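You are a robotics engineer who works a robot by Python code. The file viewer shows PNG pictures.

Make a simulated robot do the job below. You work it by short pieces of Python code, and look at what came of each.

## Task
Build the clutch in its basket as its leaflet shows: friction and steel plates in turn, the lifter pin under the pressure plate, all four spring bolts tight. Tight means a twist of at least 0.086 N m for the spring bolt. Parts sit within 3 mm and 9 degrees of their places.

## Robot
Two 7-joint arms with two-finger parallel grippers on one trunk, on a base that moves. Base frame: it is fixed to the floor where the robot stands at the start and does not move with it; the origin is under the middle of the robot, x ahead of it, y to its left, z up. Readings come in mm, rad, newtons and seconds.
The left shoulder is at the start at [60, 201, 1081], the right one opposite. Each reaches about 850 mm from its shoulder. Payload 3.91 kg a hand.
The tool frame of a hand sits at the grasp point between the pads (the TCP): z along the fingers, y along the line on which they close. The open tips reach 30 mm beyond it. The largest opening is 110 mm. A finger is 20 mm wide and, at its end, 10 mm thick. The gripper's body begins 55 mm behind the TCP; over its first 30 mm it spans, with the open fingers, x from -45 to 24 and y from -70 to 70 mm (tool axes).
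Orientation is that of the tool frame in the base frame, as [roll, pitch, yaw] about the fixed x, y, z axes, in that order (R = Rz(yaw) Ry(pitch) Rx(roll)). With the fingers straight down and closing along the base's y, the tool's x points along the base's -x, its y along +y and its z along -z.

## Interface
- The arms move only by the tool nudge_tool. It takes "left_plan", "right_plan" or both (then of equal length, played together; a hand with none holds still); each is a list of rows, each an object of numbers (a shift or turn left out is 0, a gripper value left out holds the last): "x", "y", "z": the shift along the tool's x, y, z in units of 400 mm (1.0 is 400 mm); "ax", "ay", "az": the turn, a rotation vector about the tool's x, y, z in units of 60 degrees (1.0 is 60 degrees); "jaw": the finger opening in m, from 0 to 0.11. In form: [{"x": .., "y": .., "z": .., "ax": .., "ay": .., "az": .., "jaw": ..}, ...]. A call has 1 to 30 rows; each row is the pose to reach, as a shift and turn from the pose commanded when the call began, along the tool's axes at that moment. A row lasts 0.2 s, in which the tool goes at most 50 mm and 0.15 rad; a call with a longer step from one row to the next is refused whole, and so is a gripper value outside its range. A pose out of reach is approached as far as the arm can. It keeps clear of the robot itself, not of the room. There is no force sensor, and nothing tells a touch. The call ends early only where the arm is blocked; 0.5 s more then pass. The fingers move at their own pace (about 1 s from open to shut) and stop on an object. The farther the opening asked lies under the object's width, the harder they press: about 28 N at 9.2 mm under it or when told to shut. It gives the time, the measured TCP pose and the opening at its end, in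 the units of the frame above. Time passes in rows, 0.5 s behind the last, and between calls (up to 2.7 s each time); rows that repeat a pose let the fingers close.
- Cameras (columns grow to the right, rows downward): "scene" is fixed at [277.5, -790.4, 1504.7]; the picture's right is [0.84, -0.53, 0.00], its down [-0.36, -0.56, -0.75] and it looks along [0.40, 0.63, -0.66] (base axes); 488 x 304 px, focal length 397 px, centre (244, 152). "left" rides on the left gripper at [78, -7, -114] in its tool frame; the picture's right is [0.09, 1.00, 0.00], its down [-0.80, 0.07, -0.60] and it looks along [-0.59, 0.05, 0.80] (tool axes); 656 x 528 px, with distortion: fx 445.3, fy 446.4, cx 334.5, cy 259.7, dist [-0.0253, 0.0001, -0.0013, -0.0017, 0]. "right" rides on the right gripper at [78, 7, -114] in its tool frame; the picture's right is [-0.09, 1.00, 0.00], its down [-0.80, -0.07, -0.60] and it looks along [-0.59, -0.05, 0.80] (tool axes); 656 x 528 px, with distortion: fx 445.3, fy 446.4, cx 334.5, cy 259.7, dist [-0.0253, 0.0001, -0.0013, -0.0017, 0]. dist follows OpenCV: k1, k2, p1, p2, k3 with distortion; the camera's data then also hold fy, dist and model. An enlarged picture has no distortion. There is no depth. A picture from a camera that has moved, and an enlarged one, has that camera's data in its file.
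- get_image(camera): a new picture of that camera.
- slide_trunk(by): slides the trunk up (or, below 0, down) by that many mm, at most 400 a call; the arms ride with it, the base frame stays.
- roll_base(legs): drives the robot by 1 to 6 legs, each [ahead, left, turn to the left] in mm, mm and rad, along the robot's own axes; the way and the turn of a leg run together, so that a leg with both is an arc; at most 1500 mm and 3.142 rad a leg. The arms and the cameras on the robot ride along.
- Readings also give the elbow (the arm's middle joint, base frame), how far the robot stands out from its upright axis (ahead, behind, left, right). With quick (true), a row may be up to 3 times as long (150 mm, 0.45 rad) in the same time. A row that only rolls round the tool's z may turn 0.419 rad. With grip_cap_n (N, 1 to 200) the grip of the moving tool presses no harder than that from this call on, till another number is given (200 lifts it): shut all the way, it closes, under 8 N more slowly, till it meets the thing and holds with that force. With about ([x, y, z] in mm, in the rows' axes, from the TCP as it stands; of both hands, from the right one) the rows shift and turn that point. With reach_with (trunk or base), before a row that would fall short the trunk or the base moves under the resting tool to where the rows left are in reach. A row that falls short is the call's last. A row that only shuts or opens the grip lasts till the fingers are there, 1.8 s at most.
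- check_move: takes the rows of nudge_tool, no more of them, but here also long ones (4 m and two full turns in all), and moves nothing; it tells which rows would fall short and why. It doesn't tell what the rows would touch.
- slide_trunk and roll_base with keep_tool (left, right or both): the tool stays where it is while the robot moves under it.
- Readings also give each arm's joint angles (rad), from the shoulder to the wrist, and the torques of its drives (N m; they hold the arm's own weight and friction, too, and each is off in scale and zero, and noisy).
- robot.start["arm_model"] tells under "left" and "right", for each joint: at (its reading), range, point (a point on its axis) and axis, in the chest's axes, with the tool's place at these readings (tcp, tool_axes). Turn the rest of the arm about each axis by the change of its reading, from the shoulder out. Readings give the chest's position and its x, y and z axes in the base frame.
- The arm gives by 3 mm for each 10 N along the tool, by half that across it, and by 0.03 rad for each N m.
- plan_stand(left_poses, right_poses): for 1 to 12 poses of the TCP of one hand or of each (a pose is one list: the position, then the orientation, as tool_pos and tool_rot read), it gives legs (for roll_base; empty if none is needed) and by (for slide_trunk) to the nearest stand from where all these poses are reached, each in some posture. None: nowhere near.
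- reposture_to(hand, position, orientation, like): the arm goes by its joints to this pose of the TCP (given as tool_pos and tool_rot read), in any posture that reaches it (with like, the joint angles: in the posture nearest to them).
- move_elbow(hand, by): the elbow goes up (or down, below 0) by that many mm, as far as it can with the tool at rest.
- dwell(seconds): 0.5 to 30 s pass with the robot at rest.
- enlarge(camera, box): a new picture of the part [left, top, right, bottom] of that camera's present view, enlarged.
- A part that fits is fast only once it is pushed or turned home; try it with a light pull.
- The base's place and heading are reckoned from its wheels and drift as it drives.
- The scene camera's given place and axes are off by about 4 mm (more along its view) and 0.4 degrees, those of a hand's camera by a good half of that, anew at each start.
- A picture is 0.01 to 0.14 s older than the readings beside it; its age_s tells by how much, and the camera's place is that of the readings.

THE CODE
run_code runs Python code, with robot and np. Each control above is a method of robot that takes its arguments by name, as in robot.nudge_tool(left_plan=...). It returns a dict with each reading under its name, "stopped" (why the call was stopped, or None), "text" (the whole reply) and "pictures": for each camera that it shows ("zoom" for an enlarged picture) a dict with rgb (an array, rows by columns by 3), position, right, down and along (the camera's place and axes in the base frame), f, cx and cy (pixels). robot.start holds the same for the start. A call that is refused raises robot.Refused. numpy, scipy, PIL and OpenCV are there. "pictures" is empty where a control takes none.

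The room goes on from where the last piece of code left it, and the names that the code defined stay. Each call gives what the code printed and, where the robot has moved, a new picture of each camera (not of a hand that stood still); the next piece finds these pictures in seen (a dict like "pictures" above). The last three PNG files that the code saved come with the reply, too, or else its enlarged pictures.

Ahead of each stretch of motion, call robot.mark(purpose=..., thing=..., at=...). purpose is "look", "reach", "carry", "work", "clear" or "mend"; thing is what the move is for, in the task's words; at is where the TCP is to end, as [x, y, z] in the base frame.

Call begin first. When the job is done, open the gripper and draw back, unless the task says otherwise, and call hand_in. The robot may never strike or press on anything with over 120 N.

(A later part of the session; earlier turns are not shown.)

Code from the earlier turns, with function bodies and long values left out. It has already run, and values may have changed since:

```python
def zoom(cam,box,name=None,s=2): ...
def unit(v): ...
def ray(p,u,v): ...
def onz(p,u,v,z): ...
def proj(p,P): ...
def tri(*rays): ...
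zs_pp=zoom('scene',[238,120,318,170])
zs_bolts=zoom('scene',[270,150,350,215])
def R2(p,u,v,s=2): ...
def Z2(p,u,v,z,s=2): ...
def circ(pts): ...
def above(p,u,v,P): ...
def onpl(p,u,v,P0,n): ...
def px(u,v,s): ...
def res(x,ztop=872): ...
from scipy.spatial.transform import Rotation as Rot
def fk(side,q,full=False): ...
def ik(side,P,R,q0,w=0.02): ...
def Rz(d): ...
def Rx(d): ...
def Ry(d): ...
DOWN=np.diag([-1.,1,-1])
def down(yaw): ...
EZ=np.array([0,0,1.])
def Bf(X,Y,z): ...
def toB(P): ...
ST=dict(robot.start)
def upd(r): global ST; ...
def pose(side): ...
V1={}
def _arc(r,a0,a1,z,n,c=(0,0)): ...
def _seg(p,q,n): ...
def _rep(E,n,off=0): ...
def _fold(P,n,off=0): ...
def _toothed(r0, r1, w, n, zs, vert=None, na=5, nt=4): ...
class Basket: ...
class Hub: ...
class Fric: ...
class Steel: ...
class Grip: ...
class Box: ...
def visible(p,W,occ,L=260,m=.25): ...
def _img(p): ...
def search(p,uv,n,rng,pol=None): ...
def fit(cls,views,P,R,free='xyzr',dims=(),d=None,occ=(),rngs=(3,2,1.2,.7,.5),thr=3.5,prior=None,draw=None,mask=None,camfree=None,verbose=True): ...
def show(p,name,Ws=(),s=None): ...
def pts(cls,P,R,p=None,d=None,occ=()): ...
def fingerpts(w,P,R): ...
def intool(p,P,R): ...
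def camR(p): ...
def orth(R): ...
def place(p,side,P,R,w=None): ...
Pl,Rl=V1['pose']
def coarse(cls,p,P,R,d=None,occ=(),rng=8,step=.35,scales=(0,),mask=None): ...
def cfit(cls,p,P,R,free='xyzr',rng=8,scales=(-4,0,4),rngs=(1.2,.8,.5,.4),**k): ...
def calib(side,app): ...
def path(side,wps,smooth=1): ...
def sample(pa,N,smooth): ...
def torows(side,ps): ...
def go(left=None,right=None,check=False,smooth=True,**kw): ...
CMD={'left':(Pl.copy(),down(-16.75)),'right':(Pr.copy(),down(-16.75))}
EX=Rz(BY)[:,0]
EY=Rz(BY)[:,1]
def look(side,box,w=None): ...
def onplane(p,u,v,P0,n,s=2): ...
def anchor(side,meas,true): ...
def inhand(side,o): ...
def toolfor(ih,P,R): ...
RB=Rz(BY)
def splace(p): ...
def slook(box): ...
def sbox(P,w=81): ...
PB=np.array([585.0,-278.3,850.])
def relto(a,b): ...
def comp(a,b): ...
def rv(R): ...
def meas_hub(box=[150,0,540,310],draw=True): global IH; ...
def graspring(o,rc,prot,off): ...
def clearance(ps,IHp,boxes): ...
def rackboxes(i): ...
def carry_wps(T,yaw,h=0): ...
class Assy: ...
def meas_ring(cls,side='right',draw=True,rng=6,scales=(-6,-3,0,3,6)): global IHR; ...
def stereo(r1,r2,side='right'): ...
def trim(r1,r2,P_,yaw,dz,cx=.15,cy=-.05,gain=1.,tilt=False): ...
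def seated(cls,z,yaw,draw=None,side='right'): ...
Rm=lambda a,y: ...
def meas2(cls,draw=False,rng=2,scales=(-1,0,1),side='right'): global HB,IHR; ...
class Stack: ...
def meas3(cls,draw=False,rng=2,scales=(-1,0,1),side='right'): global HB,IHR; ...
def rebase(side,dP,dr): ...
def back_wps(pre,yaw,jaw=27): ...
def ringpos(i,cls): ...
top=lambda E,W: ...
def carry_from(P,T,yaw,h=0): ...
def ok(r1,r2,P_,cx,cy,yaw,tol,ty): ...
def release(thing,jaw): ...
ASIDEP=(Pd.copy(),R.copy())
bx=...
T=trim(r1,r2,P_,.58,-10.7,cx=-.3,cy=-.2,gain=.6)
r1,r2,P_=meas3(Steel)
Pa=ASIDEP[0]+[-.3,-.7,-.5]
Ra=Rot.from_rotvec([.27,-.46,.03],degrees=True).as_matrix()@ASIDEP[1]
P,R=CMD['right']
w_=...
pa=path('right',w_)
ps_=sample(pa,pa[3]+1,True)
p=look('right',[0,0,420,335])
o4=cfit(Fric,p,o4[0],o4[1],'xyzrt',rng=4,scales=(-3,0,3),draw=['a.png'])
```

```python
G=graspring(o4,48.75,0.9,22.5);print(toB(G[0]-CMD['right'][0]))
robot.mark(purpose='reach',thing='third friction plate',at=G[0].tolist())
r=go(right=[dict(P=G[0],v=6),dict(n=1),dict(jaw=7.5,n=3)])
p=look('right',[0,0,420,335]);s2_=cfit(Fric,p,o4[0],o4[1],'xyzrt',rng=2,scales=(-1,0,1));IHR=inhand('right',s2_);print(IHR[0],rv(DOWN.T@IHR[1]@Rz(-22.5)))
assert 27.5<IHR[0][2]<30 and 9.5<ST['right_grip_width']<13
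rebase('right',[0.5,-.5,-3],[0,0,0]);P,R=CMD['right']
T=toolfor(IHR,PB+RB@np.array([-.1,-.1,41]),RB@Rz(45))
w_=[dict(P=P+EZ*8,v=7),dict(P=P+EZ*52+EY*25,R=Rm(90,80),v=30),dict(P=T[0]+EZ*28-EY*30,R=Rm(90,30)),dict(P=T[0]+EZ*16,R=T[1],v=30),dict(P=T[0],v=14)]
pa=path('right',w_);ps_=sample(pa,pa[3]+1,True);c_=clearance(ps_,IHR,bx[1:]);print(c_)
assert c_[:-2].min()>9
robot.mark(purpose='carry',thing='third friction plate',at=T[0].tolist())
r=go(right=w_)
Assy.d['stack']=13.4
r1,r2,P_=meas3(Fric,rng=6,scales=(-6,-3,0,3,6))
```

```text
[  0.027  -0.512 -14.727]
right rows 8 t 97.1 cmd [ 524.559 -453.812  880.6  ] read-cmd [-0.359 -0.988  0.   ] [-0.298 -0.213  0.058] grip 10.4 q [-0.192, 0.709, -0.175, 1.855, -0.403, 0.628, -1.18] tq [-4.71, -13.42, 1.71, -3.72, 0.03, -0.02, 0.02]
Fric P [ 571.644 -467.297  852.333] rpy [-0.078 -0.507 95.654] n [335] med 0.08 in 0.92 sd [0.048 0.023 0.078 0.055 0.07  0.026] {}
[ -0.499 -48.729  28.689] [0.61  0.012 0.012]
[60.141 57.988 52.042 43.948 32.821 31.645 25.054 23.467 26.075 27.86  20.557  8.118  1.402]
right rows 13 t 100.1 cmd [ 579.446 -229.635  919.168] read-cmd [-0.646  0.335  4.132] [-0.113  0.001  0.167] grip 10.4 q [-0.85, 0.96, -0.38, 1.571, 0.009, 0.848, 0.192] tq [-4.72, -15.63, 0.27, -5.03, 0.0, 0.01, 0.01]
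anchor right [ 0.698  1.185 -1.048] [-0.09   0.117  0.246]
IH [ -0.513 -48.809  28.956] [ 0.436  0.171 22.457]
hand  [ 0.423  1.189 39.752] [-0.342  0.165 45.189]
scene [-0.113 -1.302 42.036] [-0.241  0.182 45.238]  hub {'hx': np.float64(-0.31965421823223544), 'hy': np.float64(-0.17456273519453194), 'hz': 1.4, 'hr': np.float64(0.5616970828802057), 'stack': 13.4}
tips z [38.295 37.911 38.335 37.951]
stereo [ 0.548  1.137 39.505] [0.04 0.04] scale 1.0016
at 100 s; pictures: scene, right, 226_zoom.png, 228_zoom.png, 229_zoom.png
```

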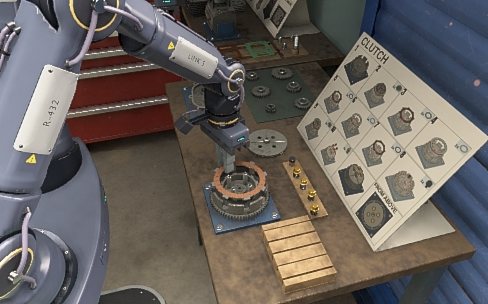

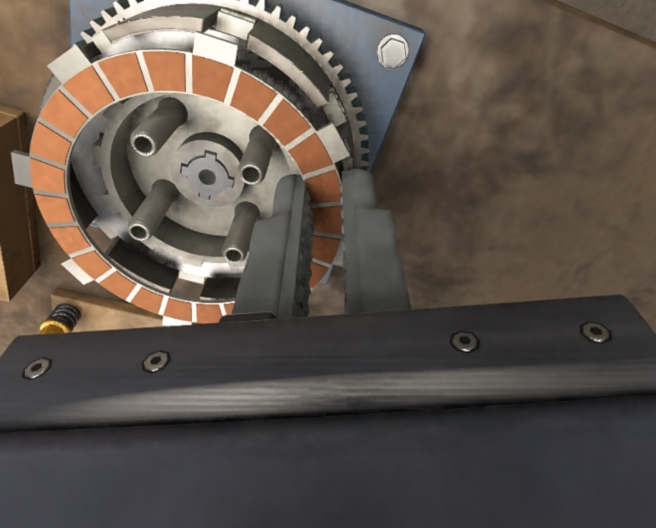

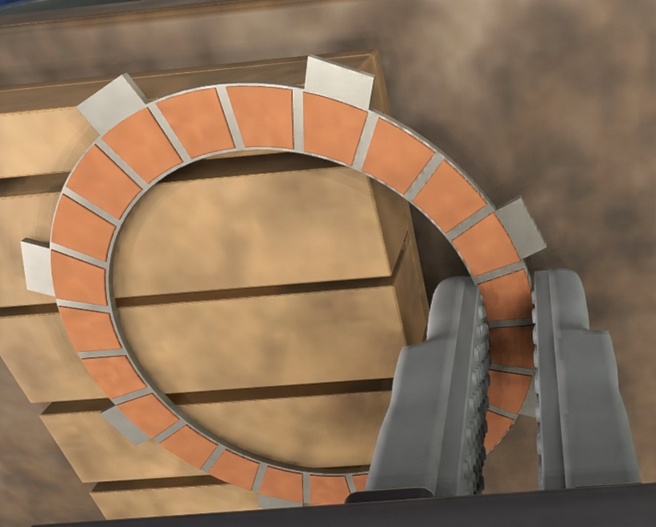

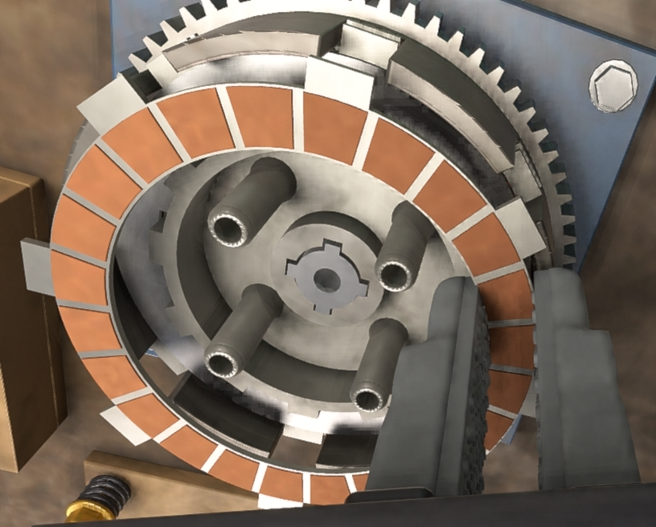

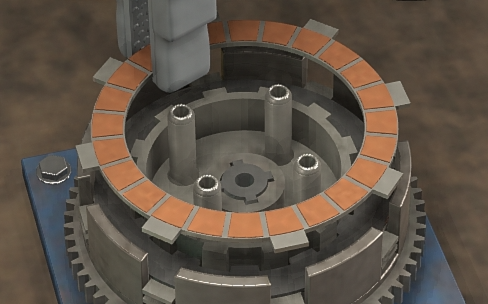

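```python
T=trim(r1,r2,P_,45.05,-10.0,cx=-.15,cy=-.1,gain=.6)
robot.mark(purpose='carry',thing='third friction plate',at=T[0].tolist())
r=go(right=[dict(P=T[0]+EZ*3,R=T[1],v=4),dict(P=T[0],v=2)])
r1,r2,P_=meas3(Fric)
if ok(r1,r2,P_,-.15,-.1,45,.52,.42): release('third friction plate',16.5)
```

```text
right rows 5 t 101.5 cmd [ 579.612 -229.03   908.121] read-cmd [-1.212  0.43   4.479] [-0.022 -0.116  0.077] grip 10.4 q [-0.845, 0.977, -0.375, 1.58, 0.01, 0.824, 0.19] tq [-4.17, -15.25, 0.21, -5.18, 0.04, 0.05, -0.01]
anchor right [-0.424  0.919  0.035] [ 0.012 -0.095  0.215]
IH [ -0.507 -48.802  28.991] [ 0.441  0.232 22.454]
hand  [-0.462  1.3   29.75 ] [-0.322  0.135 45.302]
scene [-1.228 -1.726 32.855] [-0.339  0.171 45.357]  hub {'hx': np.float64(-0.32059572844852646), 'hy': np.float64(-0.19345541140899866), 'hz': 1.4, 'hr': np.float64(0.571266307492006), 'stack': 13.4}
tips z [28.346 27.963 28.352 27.969]
stereo [-0.434  1.28  29.668] [0.02 0.02] scale 1.0005
off 1.4089286982476636 0.32920614640816837
at 102 s; pictures: scene, right, 232_zoom.png, 233_zoom.png
```

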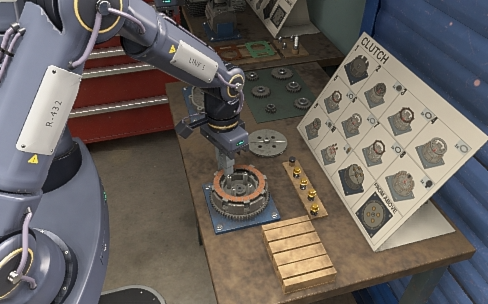

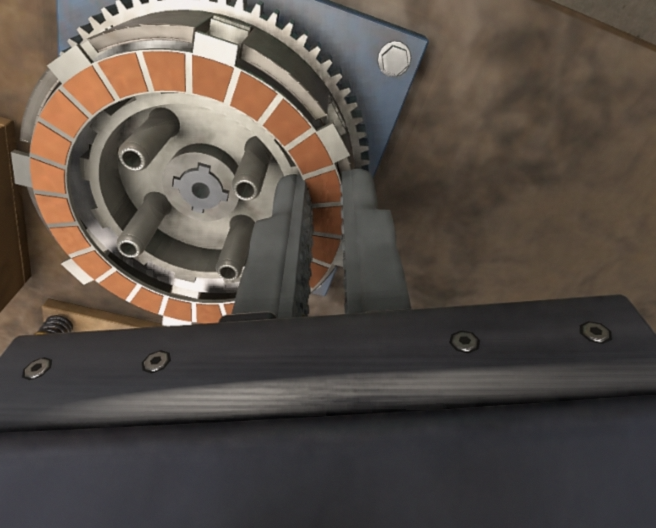

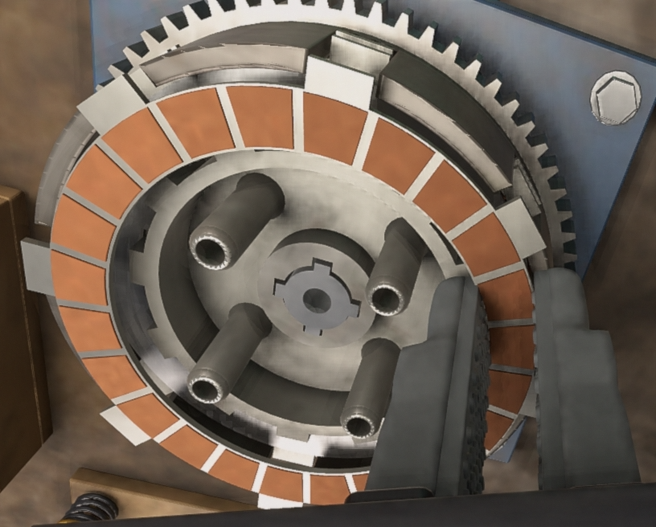

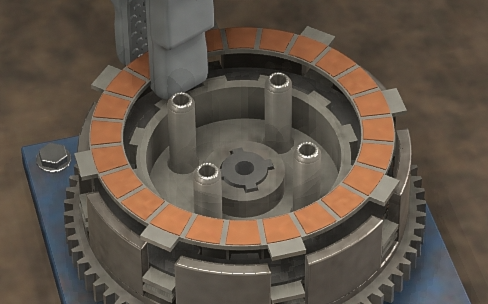

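```python
T=trim(r1,r2,P_,45.1,0,cx=-.15,cy=-.1,gain=.8)
r=go(right=[dict(P=T[0],R=T[1],n=1)])
r1,r2,P_=meas3(Fric)
if ok(r1,r2,P_,-.15,-.1,45,.52,.42): release('third friction plate',16.5)
```

```text
right rows 2 t 102.4 cmd [ 579.245 -229.215  908.156] read-cmd [-2.545 -1.685  1.844] [-0.103  0.087 -0.47 ] grip 10.4 q [-0.843, 0.976, -0.377, 1.583, 0.012, 0.82, 0.194] tq [-3.98, -15.6, -0.19, -4.81, -0.08, 0.04, -0.01]
anchor right [-1.049 -0.314 -0.715] [ 0.117  0.099 -0.236]
IH [ -0.502 -48.794  28.979] [ 0.447  0.211 22.45 ]
hand  [-1.406 -0.438 28.938] [-0.223  0.248 44.879]
scene [-1.91  -3.231 31.564] [-0.328  0.288 44.865]  hub {'hx': np.float64(-0.30400993284789557), 'hy': np.float64(-0.09905791192890612), 'hz': 1.4, 'hr': np.float64(0.5611403628074512), 'stack': 13.4}
tips z [27.58  27.268 27.616 27.304]
stereo [-1.203 -0.493 28.632] [0. 0.] scale 1.0022
off 1.1236864779760527 -0.1277100076825235
at 102 s; pictures: scene, 236_zoom.png, 237_zoom.png
```

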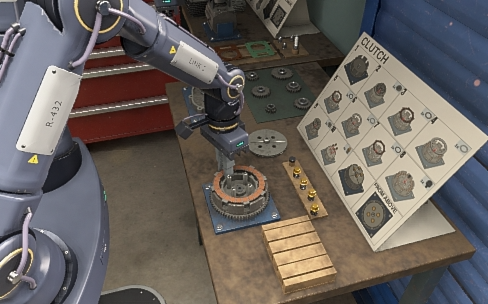

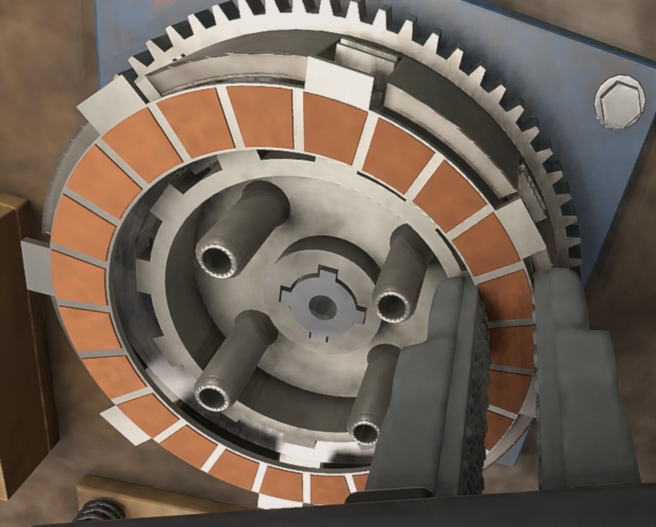

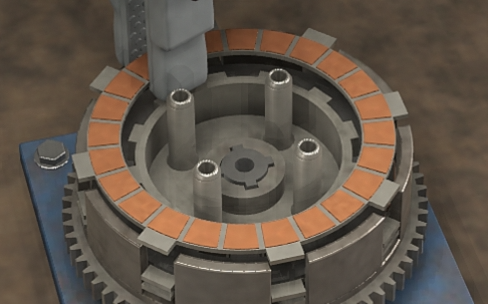

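```python
T=trim(r1,r2,P_,44.9,.3,cx=-.15,cy=-.2,gain=.7)
r=go(right=[dict(P=T[0],R=T[1],n=1)])
r1,r2,P_=meas3(Fric)
if ok(r1,r2,P_,-.15,-.1,45,.55,.42): release('third friction plate',16.5)
```

```text
right rows 2 t 102.9 cmd [ 578.944 -229.546  907.741] read-cmd [ 0.056 -0.154  2.459] [-0.22  -0.011 -0.253] grip 10.4 q [-0.843, 0.977, -0.377, 1.578, 0.012, 0.824, 0.194] tq [-4.61, -15.16, 0.13, -5.12, 0.04, 0.13, 0.09]
anchor right [ 0.649  0.286 -0.155] [-0.064 -0.022 -0.102]
IH [ -0.504 -48.797  28.997] [ 0.452  0.226 22.448]
hand  [-0.189  0.164 29.122] [-0.279  0.226 44.793]
scene [-0.958 -2.795 31.615] [-0.257  0.268 44.869]  hub {'hx': np.float64(-0.32483364741739645), 'hy': np.float64(-0.19108766081642373), 'hz': 1.4, 'hr': np.float64(0.5756623987043912), 'stack': 13.4}
tips z [27.747 27.398 27.778 27.429]
stereo [-0.098  0.051 28.705] [0.17 0.17] scale 1.0024
off 0.1596393002177682 -0.16904982975195537
right rows 2 t 103.9 cmd [ 579.592 -229.26   907.586] read-cmd [-2.292 -2.34   5.014] [-0.275  0.057 -0.151] grip 17.1 q [-0.841, 0.977, -0.379, 1.578, 0.01, 0.827, 0.194] tq [-4.57, -15.15, -0.02, -4.82, 0.04, 0.02, 0.04]
at 104 s; pictures: scene, right, b.png
```

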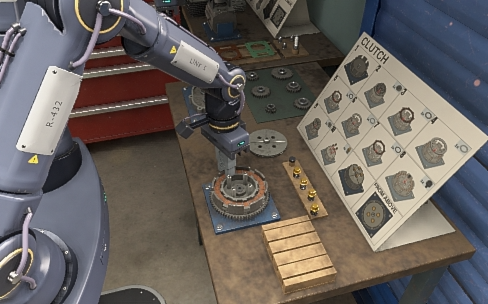

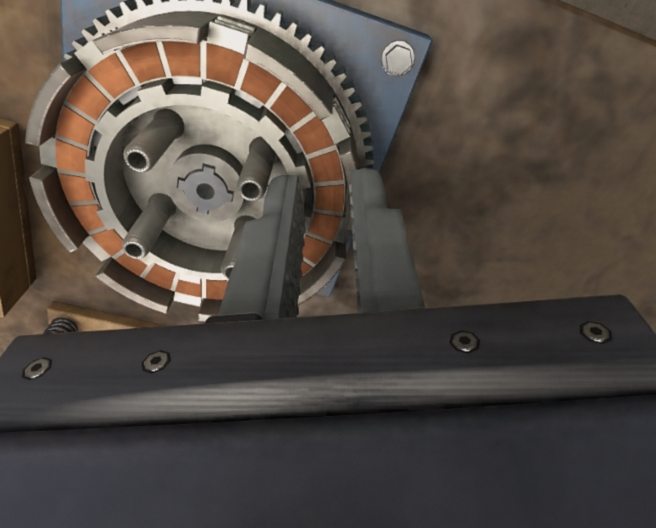

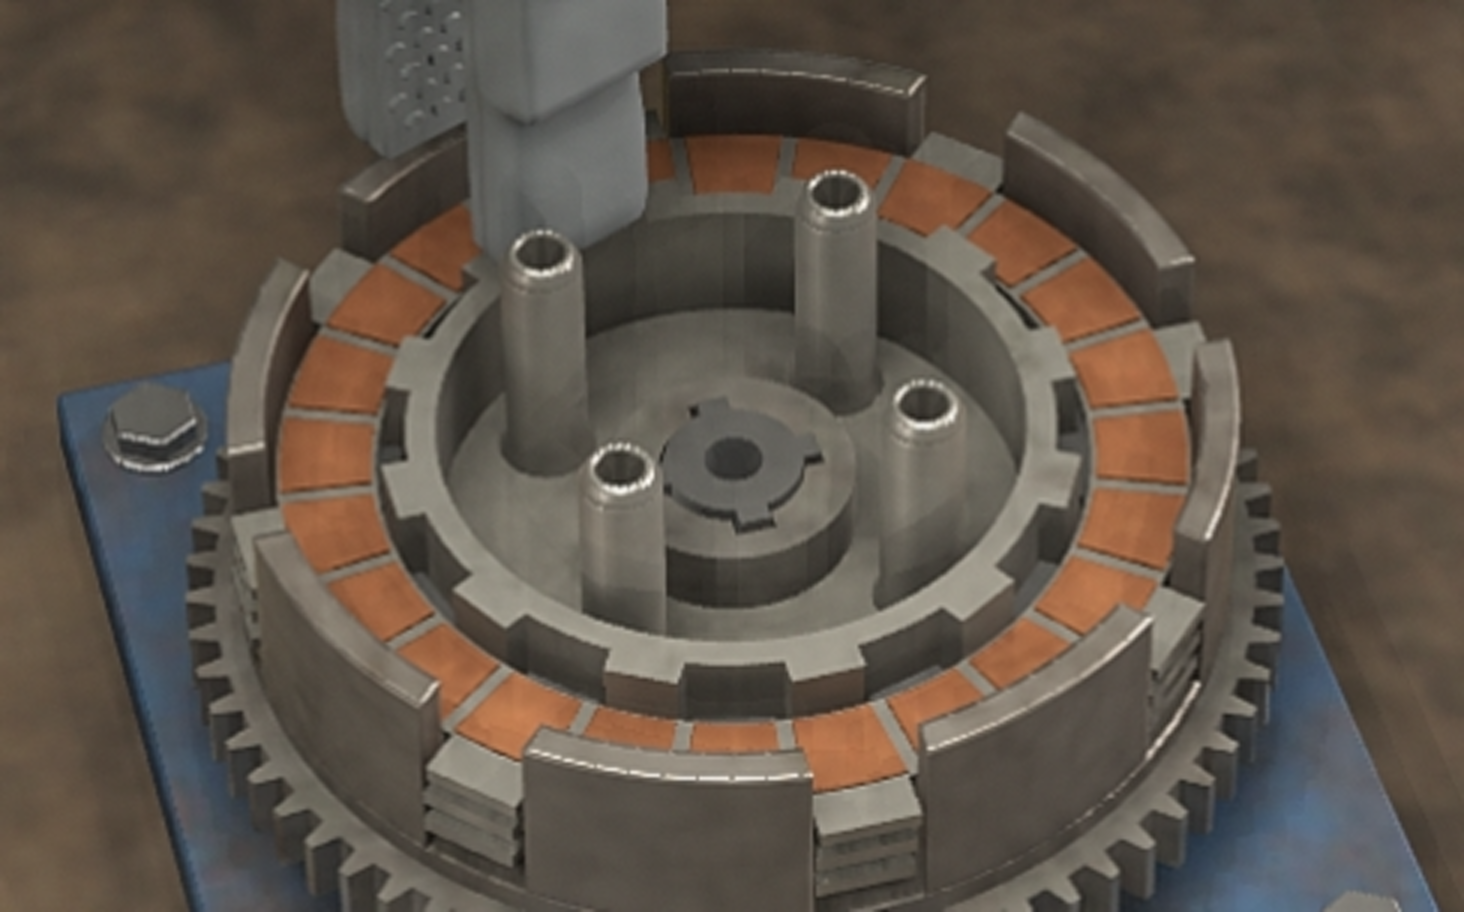

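```python
s5s=seated(Fric,13.4,0)
src7=r'''
class Pin:
    # origin at the top of the head
    d=dict(r=8.,h=8.,c=.7)
    @staticmethod
    def edges(d): return np.vstack([_arc(d['r']-d['c']*.3,0,2*np.pi,-d['c']*.3,40),_arc(d['r']-.1,0,2*np.pi,-d['h'],40)])
    @staticmethod
    def inside(d,P,m): return (np.hypot(P[...,0],P[...,1])<d['r']-.35)&(P[...,2]<-.4)&(P[...,2]>-d['h']+.15)
class Bolt:
    # origin at the top of the head; x axis across flats
    d=dict(a=6.5,h=9.,rf=9.5,tf=2.)
    @staticmethod
    def edges(d):
        a=d['a'];b=a*np.tan(np.pi/6)
        E=np.vstack([_seg((a,-b,0),(a,b,0),5),_seg((a,-b,-d['h']),(a,b,-d['h']),4),_seg((a,b,0),(a,b,-d['h']),5)])
        return np.vstack([_rep(E,6),_arc(d['rf'],0,2*np.pi,-d['h']-d['tf']/2,48)])
    @staticmethod
    def inside(d,P,m):
        r,x,y,z=_fold(P,6);return ((x<d['a']-.1)&(z<-.1)&(z>-d['h']-1))|((r<d['rf']-1.)&(z<-d['h']-.1)&(z>-d['h']-d['tf']))
class PP:
    # origin at the centre of the top face; holes on the diagonals
    d=dict(r=54.,t=4.,H=8.7,R=26.05,rh=5.7,rk=9.,hk=12.,ri=3.5,rl=49.,rw=1.5)
    @staticmethod
    def edges(d):
        rib=np.vstack([_seg((11,s*d['rw'],1),(d['rl'],s*d['rw'],1),5) for s in(-1,1)])
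        return np.vstack([_arc(d['r'],0,2*np.pi,0,100),_arc(d['r'],0,2*np.pi,-d['H'],60),_rep(np.vstack([_arc(d['rh'],0,2*np.pi,0,20,(d['R'],0)),_arc(d['rh'],0,2*np.pi,-d['t'],14,(d['R'],0))]),4,np.pi/4),_arc(d['rk'],0,2*np.pi,0,30),_arc(d['ri'],0,2*np.pi,d['hk'],16)])
    @staticmethod
    def inside(d,P,m):
        r,x,y,z=_fold(P,4,np.pi/4)
        return ((r<d['r']-.15)&(z<-.15)&((z>-d['t']+.1)|((z>-d['H']+.1)&(r>44)))&(np.hypot(x-d['R'],y)>d['rh']+.15))|((r<d['rk']-.15)&(z>0)&(z<d['hk']-.3))
'''
exec(src7); open('fitlib.py','a').write(src7)
# anchor the early left view on the basket
W1={k:place(V1[k],'left',Pl,Rl,110) for k in('rack','bk','hub','pp','bolts','bolts1','bolts2')}
b=cfit(Basket,W1['bk'],[584,-278,850],RB,'xyzr');Tl=comp((PB,RB),relto(b,(Pl,Rl)))
W1={k:place(V1[k],'left',*Tl,110) for k in W1}
sB=slook([270,148,342,193]);sB2=slook([282,178,354,223]);sP=slook([232,122,304,167])
show(sB,'a.png');show(sB2,'b.png');show(sP,'c.png')
zsb=splace(zs_bolts)
tops=[tri(R2(zsb,*s_),R2(W1[k],*l_)) for s_,k,l_ in [((323,79),'bolts2',(1057,692)),((367,174),'bolts2',(591,650)),((432,278),'bolts2',(132,633)),((508,382),'bolts1',(680,704)),((536,517),'bolts1',(188,557))]]
for t_ in tops: print(toB(t_[0]),t_[1])
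```

```text
anchor right [-0.147 -0.793  0.489] [0.071 0.168 0.036]
Fric P [ 584.643 -278.547  863.433] rpy [  0.013  -0.169 -16.745] n [337, 329] med 0.10 in 0.80 sd [0.019 0.018 0.03  0.038 0.034 0.02 ] {}
seated [-0.271 -0.339 13.433] [ 0.013 -0.169 -0.025]
Basket P [ 582.537 -278.52   852.591] rpy [  0.      0.    -16.668] n [432] med 0.10 in 0.85 sd [0.037 0.021 0.121 0.027] {}
[795.295 -17.954 843.52 ] [0.037054974010070435, 0.03705497401032161]
[790.976 -59.599 848.947] [0.1348908581528855, 0.1348908581522656]
[792.711 -98.413 849.081] [0.01621007419734729, 0.01621007419749267]
[ 796.774 -135.877  849.454] [0.06675363814414224, 0.06675363814413322]
[ 786.03  -177.025  849.831] [0.3137538960898562, 0.3137538960901905]
at 104 s; pictures: a.png, b.png, c.png
```

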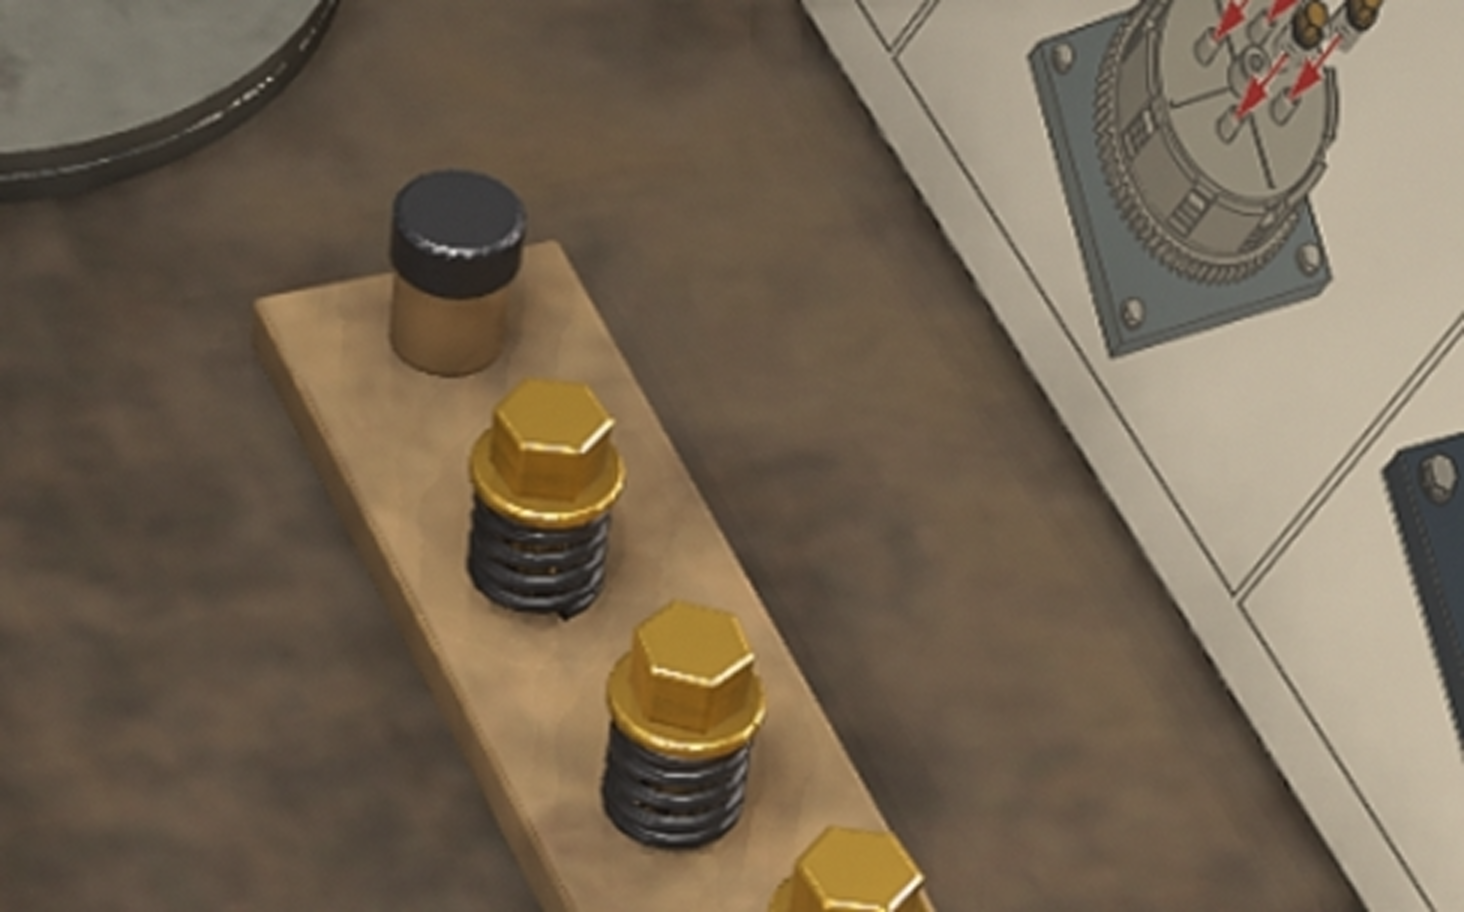

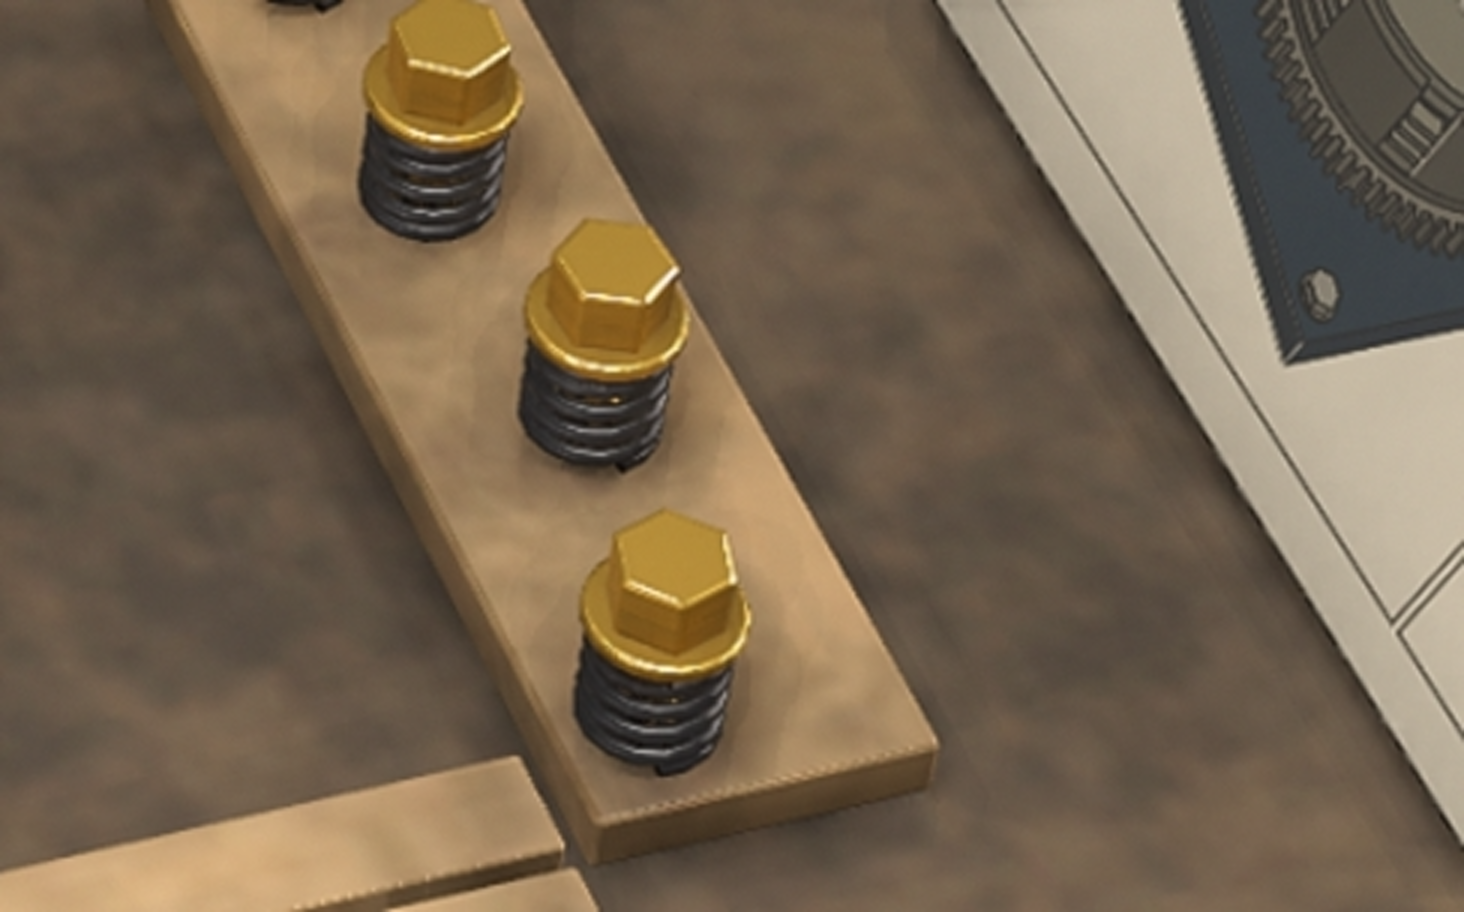

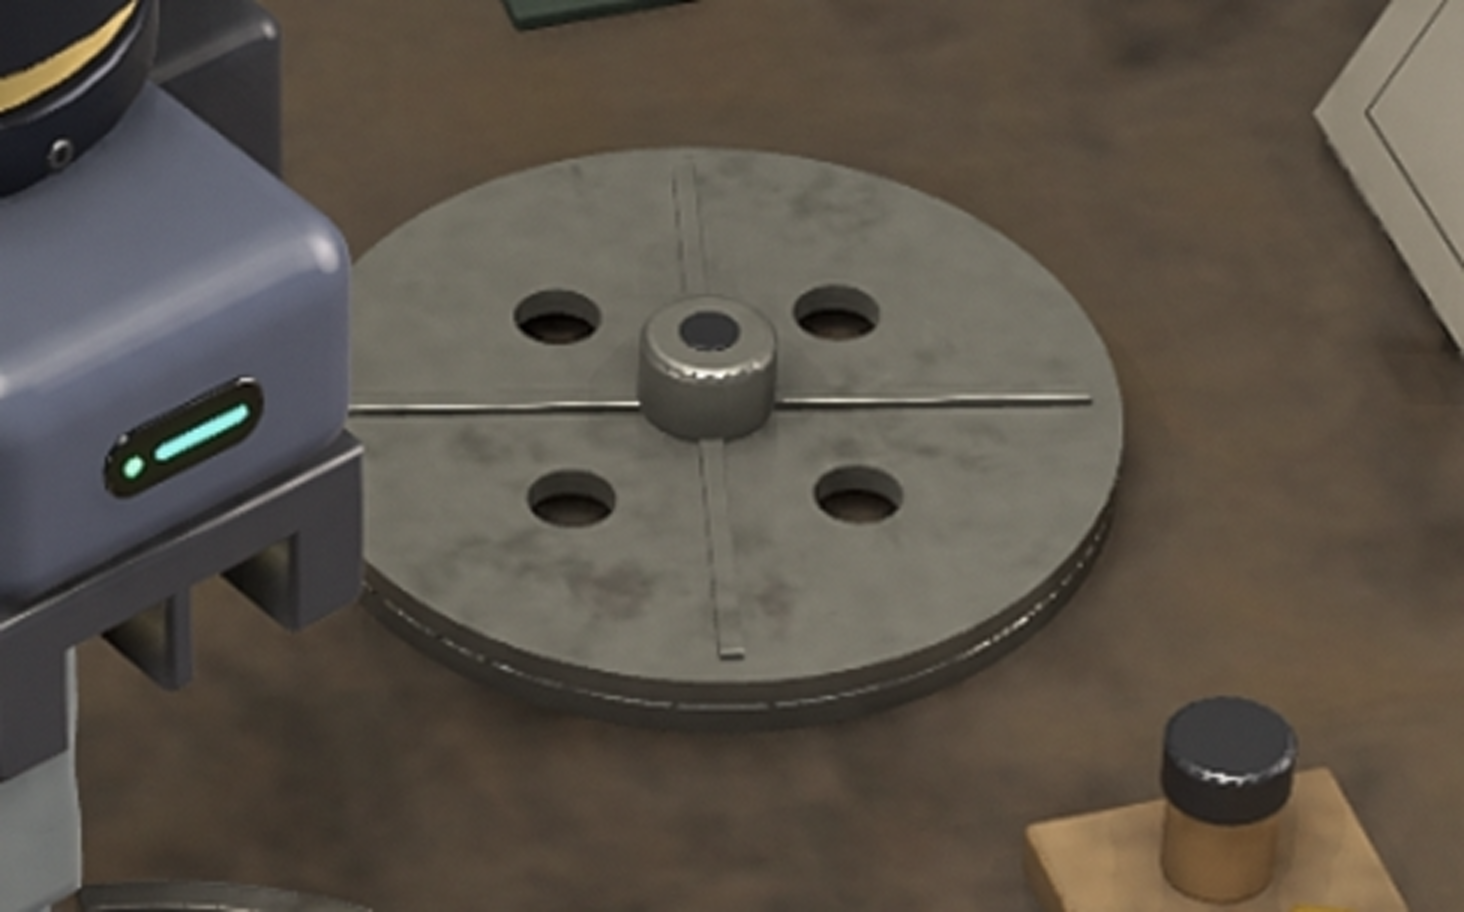

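```python
PIN=fit(Pin,[sB,W1['bolts2']],tops[0][0],RB,'xyz',dims=['r','h'],rngs=(1,.7,.5),draw=['a.png'])
BOL=[]
for i,(t_,vs,y0) in enumerate([(tops[1],[sB,W1['bolts2']],5),(tops[2],[sB,sB2,W1['bolts2'],W1['bolts1']],0),(tops[3],[sB2,W1['bolts1']],5),(tops[4],[sB2,W1['bolts1']],-12)]):
    BOL.append(fit(Bolt,vs,t_[0],RB@Rz(y0),'xyzr',dims=['a','h','rf'],rngs=(1,.7,.5,.4),draw=['b.png'] if i==3 else None))
zsp=splace(zs_pp)
Q=[Z2(zsp,*q,823.5) for q in [(261,214),(428,212),(441,321),(270,323)]];c=np.mean(Q,0);print(c,[np.degrees(np.arctan2(*(q-c)[[1,0]])) for q in Q],[np.linalg.norm(q-c) for q in Q])
PPo=fit(PP,[zsp,W1['pp']],c,Rz(-31),'xyzr',dims=['r','t','H','R','rh','rk','hk','ri'],rngs=(1.5,1,.7,.5),draw=['c.png'])
```

```text
Pin P [ 757.171 -245.98   843.083] rpy [  0.     0.   -16.72] n [63, 63] med 0.07 in 0.95 sd [0.073 0.05  0.099] {'r': np.float64(8.04), 'h': np.float64(6.78)}
Bolt P [ 740.48  -284.556  849.128] rpy [  0.      0.    -10.949] n [92, 96] med 0.07 in 0.89 sd [0.069 0.033 0.109 0.596] {'a': np.float64(5.86), 'h': np.float64(8.2), 'rf': np.float64(9.15)}
Bolt P [ 731.129 -322.444  848.692] rpy [  0.      0.    -21.001] n [92, 81, 94, 95] med 0.10 in 0.89 sd [0.05  0.026 0.078 0.461] {'a': np.float64(5.87), 'h': np.float64(8.19), 'rf': np.float64(9.17)}
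Bolt P [ 724.095 -359.35   849.176] rpy [  0.      0.    -12.327] n [91, 91] med 0.11 in 0.85 sd [0.067 0.034 0.121 0.708] {'a': np.float64(5.88), 'h': np.float64(8.23), 'rf': np.float64(9.12)}
Bolt P [ 701.922 -395.767  849.098] rpy [  0.      0.    -30.911] n [93, 89] med 0.08 in 0.85 sd [0.053 0.033 0.098 0.582] {'a': np.float64(5.89), 'h': np.float64(8.06), 'rf': np.float64(9.08)}
[ 753.438 -141.596  823.5  ] [np.float64(103.81931438629614), np.float64(13.868274257150729), np.float64(-76.28112762592531), np.float64(-166.07903446454594)] [np.float64(26.076938891344657), np.float64(25.94980569324435), np.float64(26.053195536464045), np.float64(25.904164617008853)]
PP P [ 754.06  -140.855  822.729] rpy [  0.      0.    -31.168] n [261, 144] med 0.07 in 0.93 sd [0.055 0.058 0.077 0.075] {'r': np.float64(54.14), 't': np.float64(3.95), 'H': np.float64(8.61), 'R': np.float64(26.04), 'rh': np.float64(5.64), 'rk': np.float64(8.38), 'hk': np.float64(12.33), 'ri': np.float64(3.88)}
at 104 s; pictures: a.png, b.png, c.png
```

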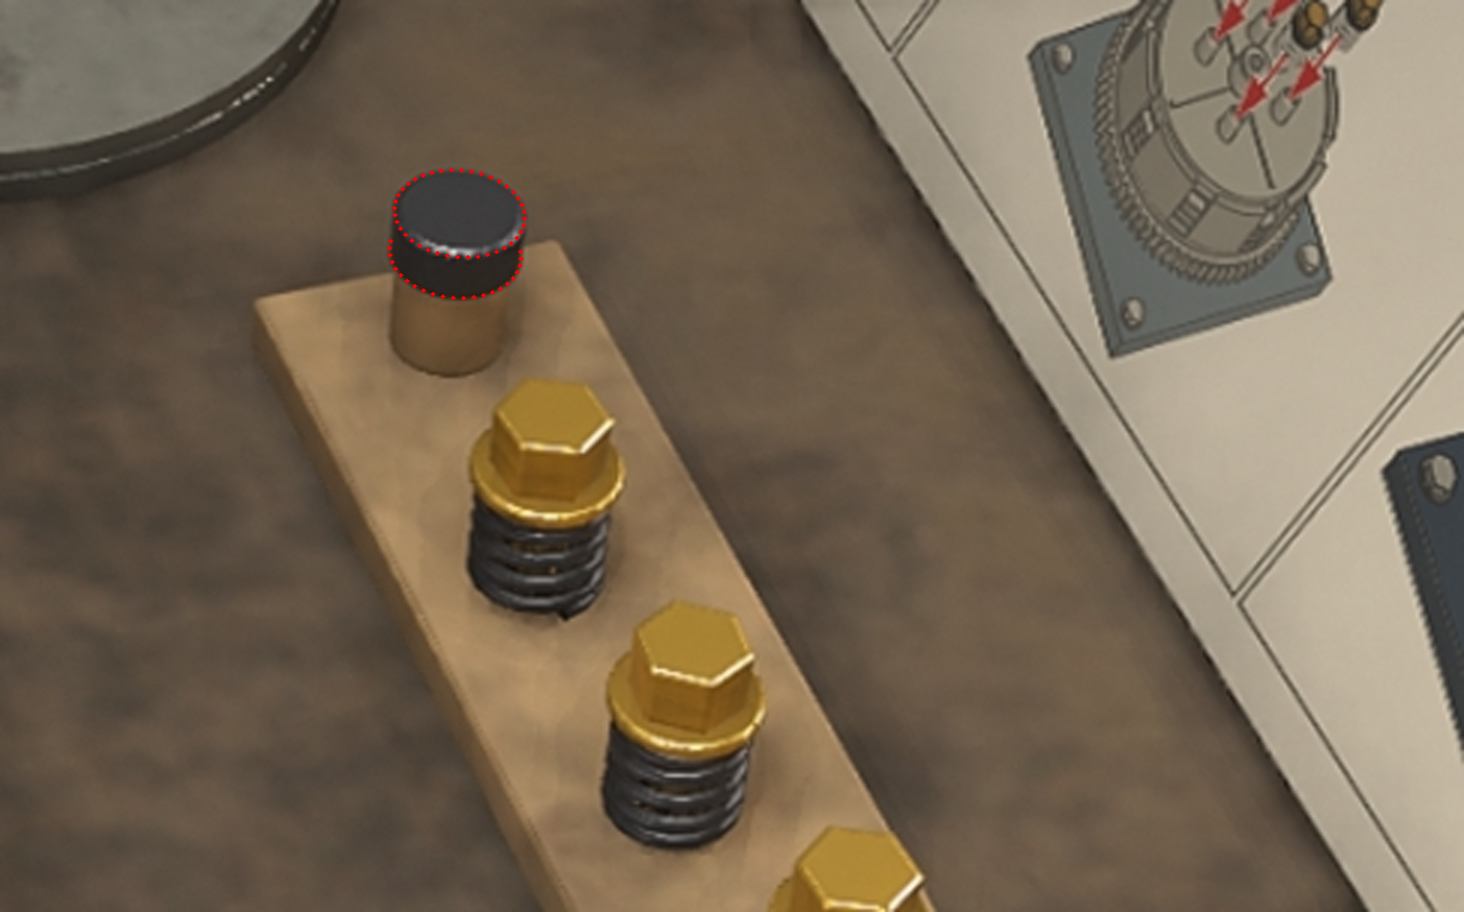

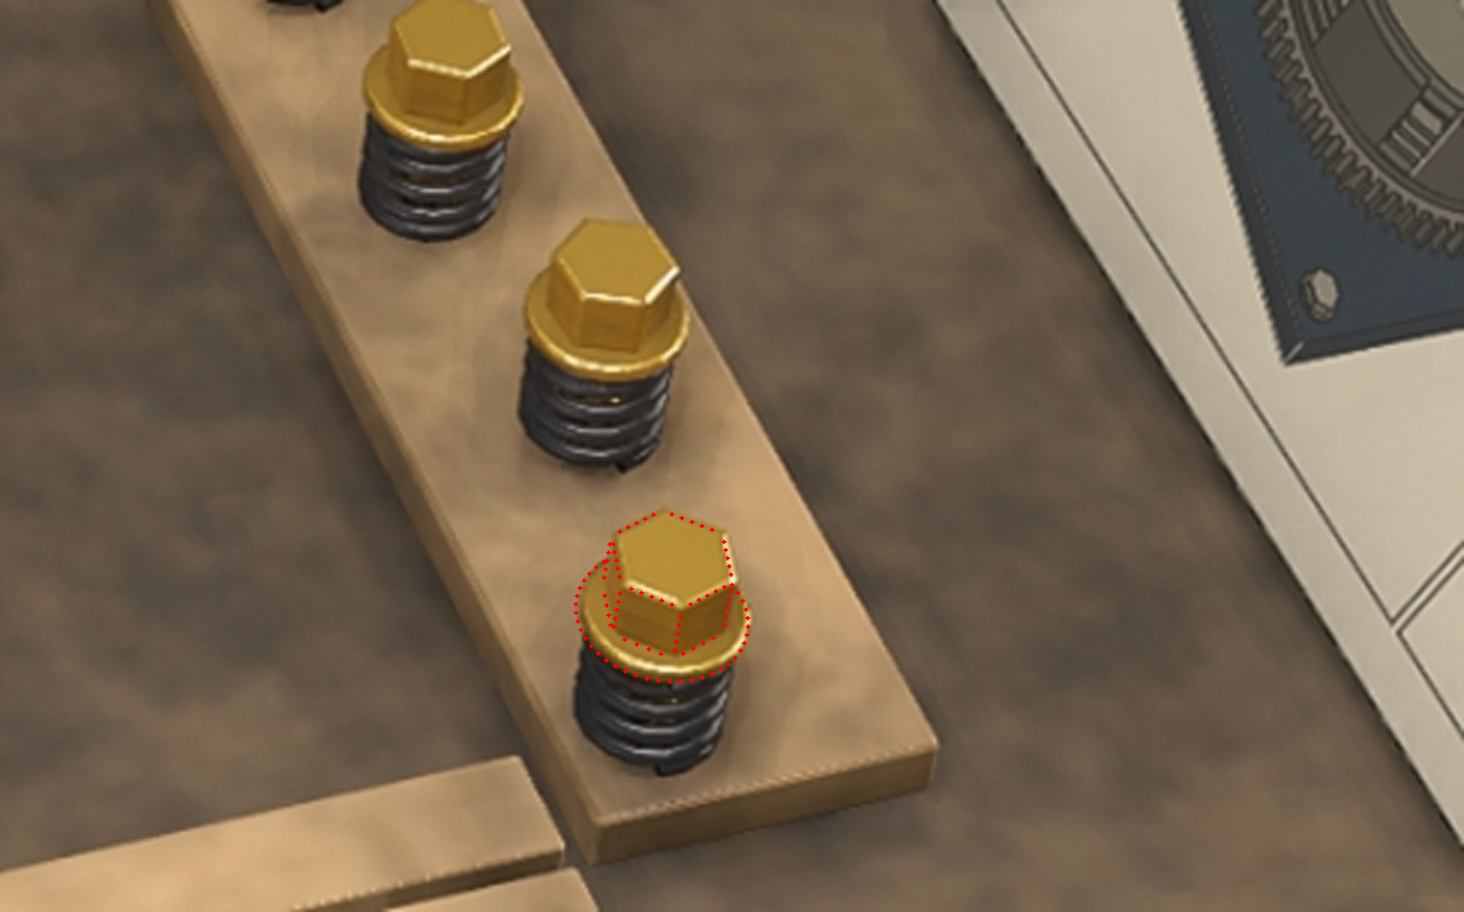

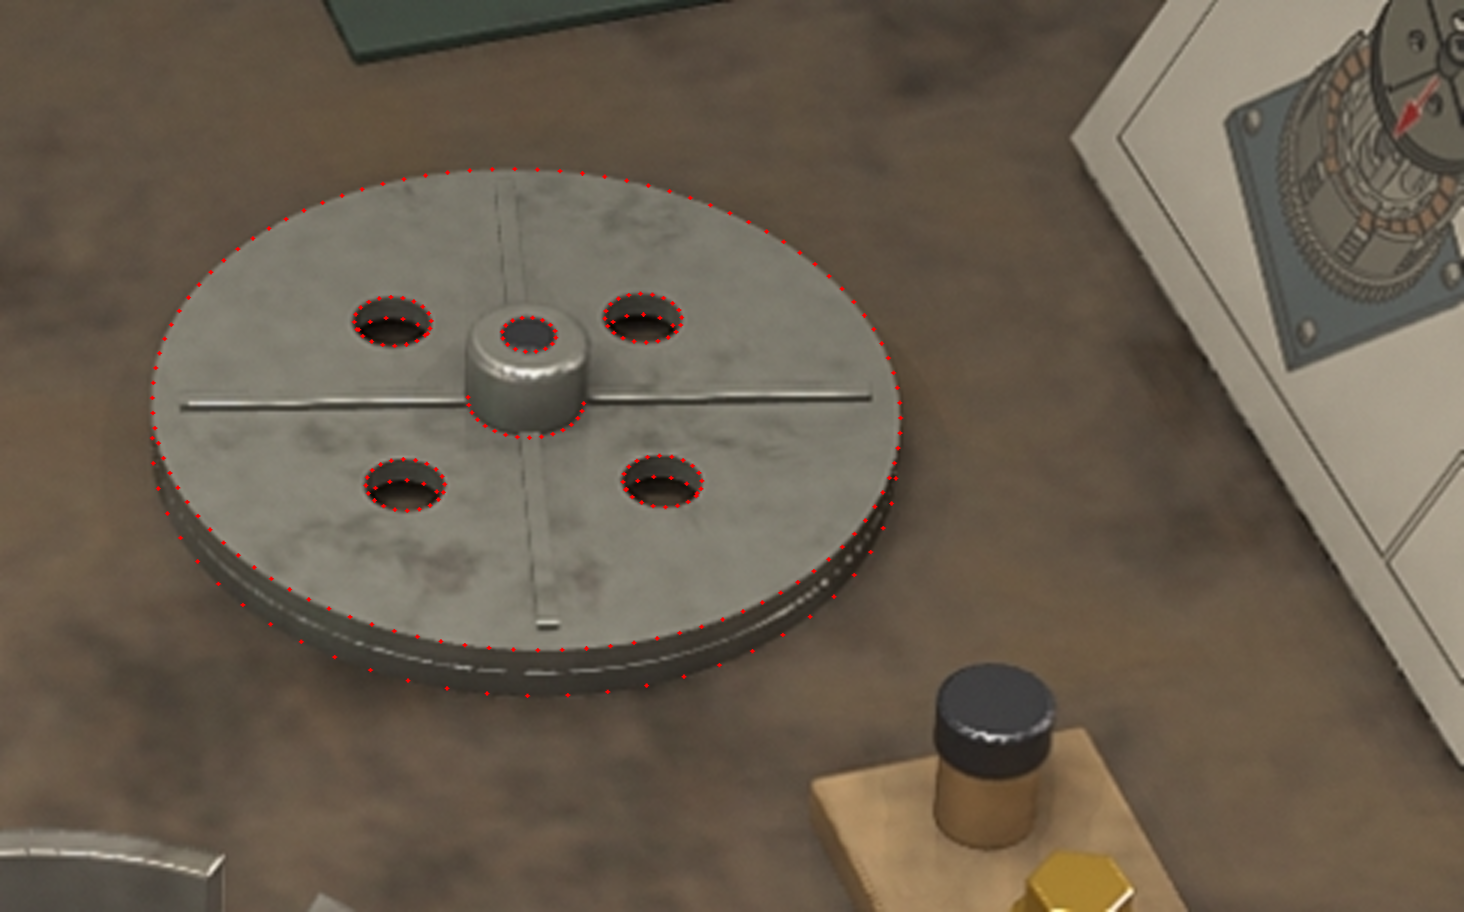

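```python
Pin.d=dict(r=8.03,h=6.8,c=.7);Bolt.d=dict(a=5.9,h=8.15,rf=9.1,tf=2.);PP.d=dict(PP.d,r=54.14,t=3.95,H=8.6,R=26.04,rh=5.64,rk=8.1,hk=12.2,ri=3.88)
P,R=CMD['right'];hov=PIN[0]+EZ*44
w_=[dict(P=P+EZ*20,v=16),dict(P=P+EZ*34+EX*40,R=Rm(90,17)),dict(P=hov+EZ*28-EX*20,R=Rm(90,0),jaw=30),dict(P=hov,v=18)]
go(right=w_,check=True)
robot.mark(purpose='reach',thing='lifter pin',at=hov.tolist())
r=go(right=w_)
p=look('right',[240,110,420,255])
o=cfit(Pin,p,PIN[0],RB,'xyz',rng=5,scales=(-4,0,4),draw=['a.png']);print(inhand('right',o)[0])
```

```text
8 every row is in reach
right rows 8 t 105.9 cmd [ 757.171 -245.98   887.083] read-cmd [-1.471 -0.12   4.117] [-0.351 -0.253 -0.16 ] grip 30.0 q [-0.574, 1.456, -0.419, 0.56, 0.106, 1.306, 0.452] tq [-7.01, -22.04, 0.0, -6.04, 0.04, -0.04, 0.05]
Pin P [ 755.668 -247.027  842.722] rpy [  0.     0.   -16.72] n [62] med 0.07 in 0.98 sd [0.321 0.159 0.705] {}
[ 1.138 -1.436 44.362]
at 106 s; pictures: scene, right, a.png
```

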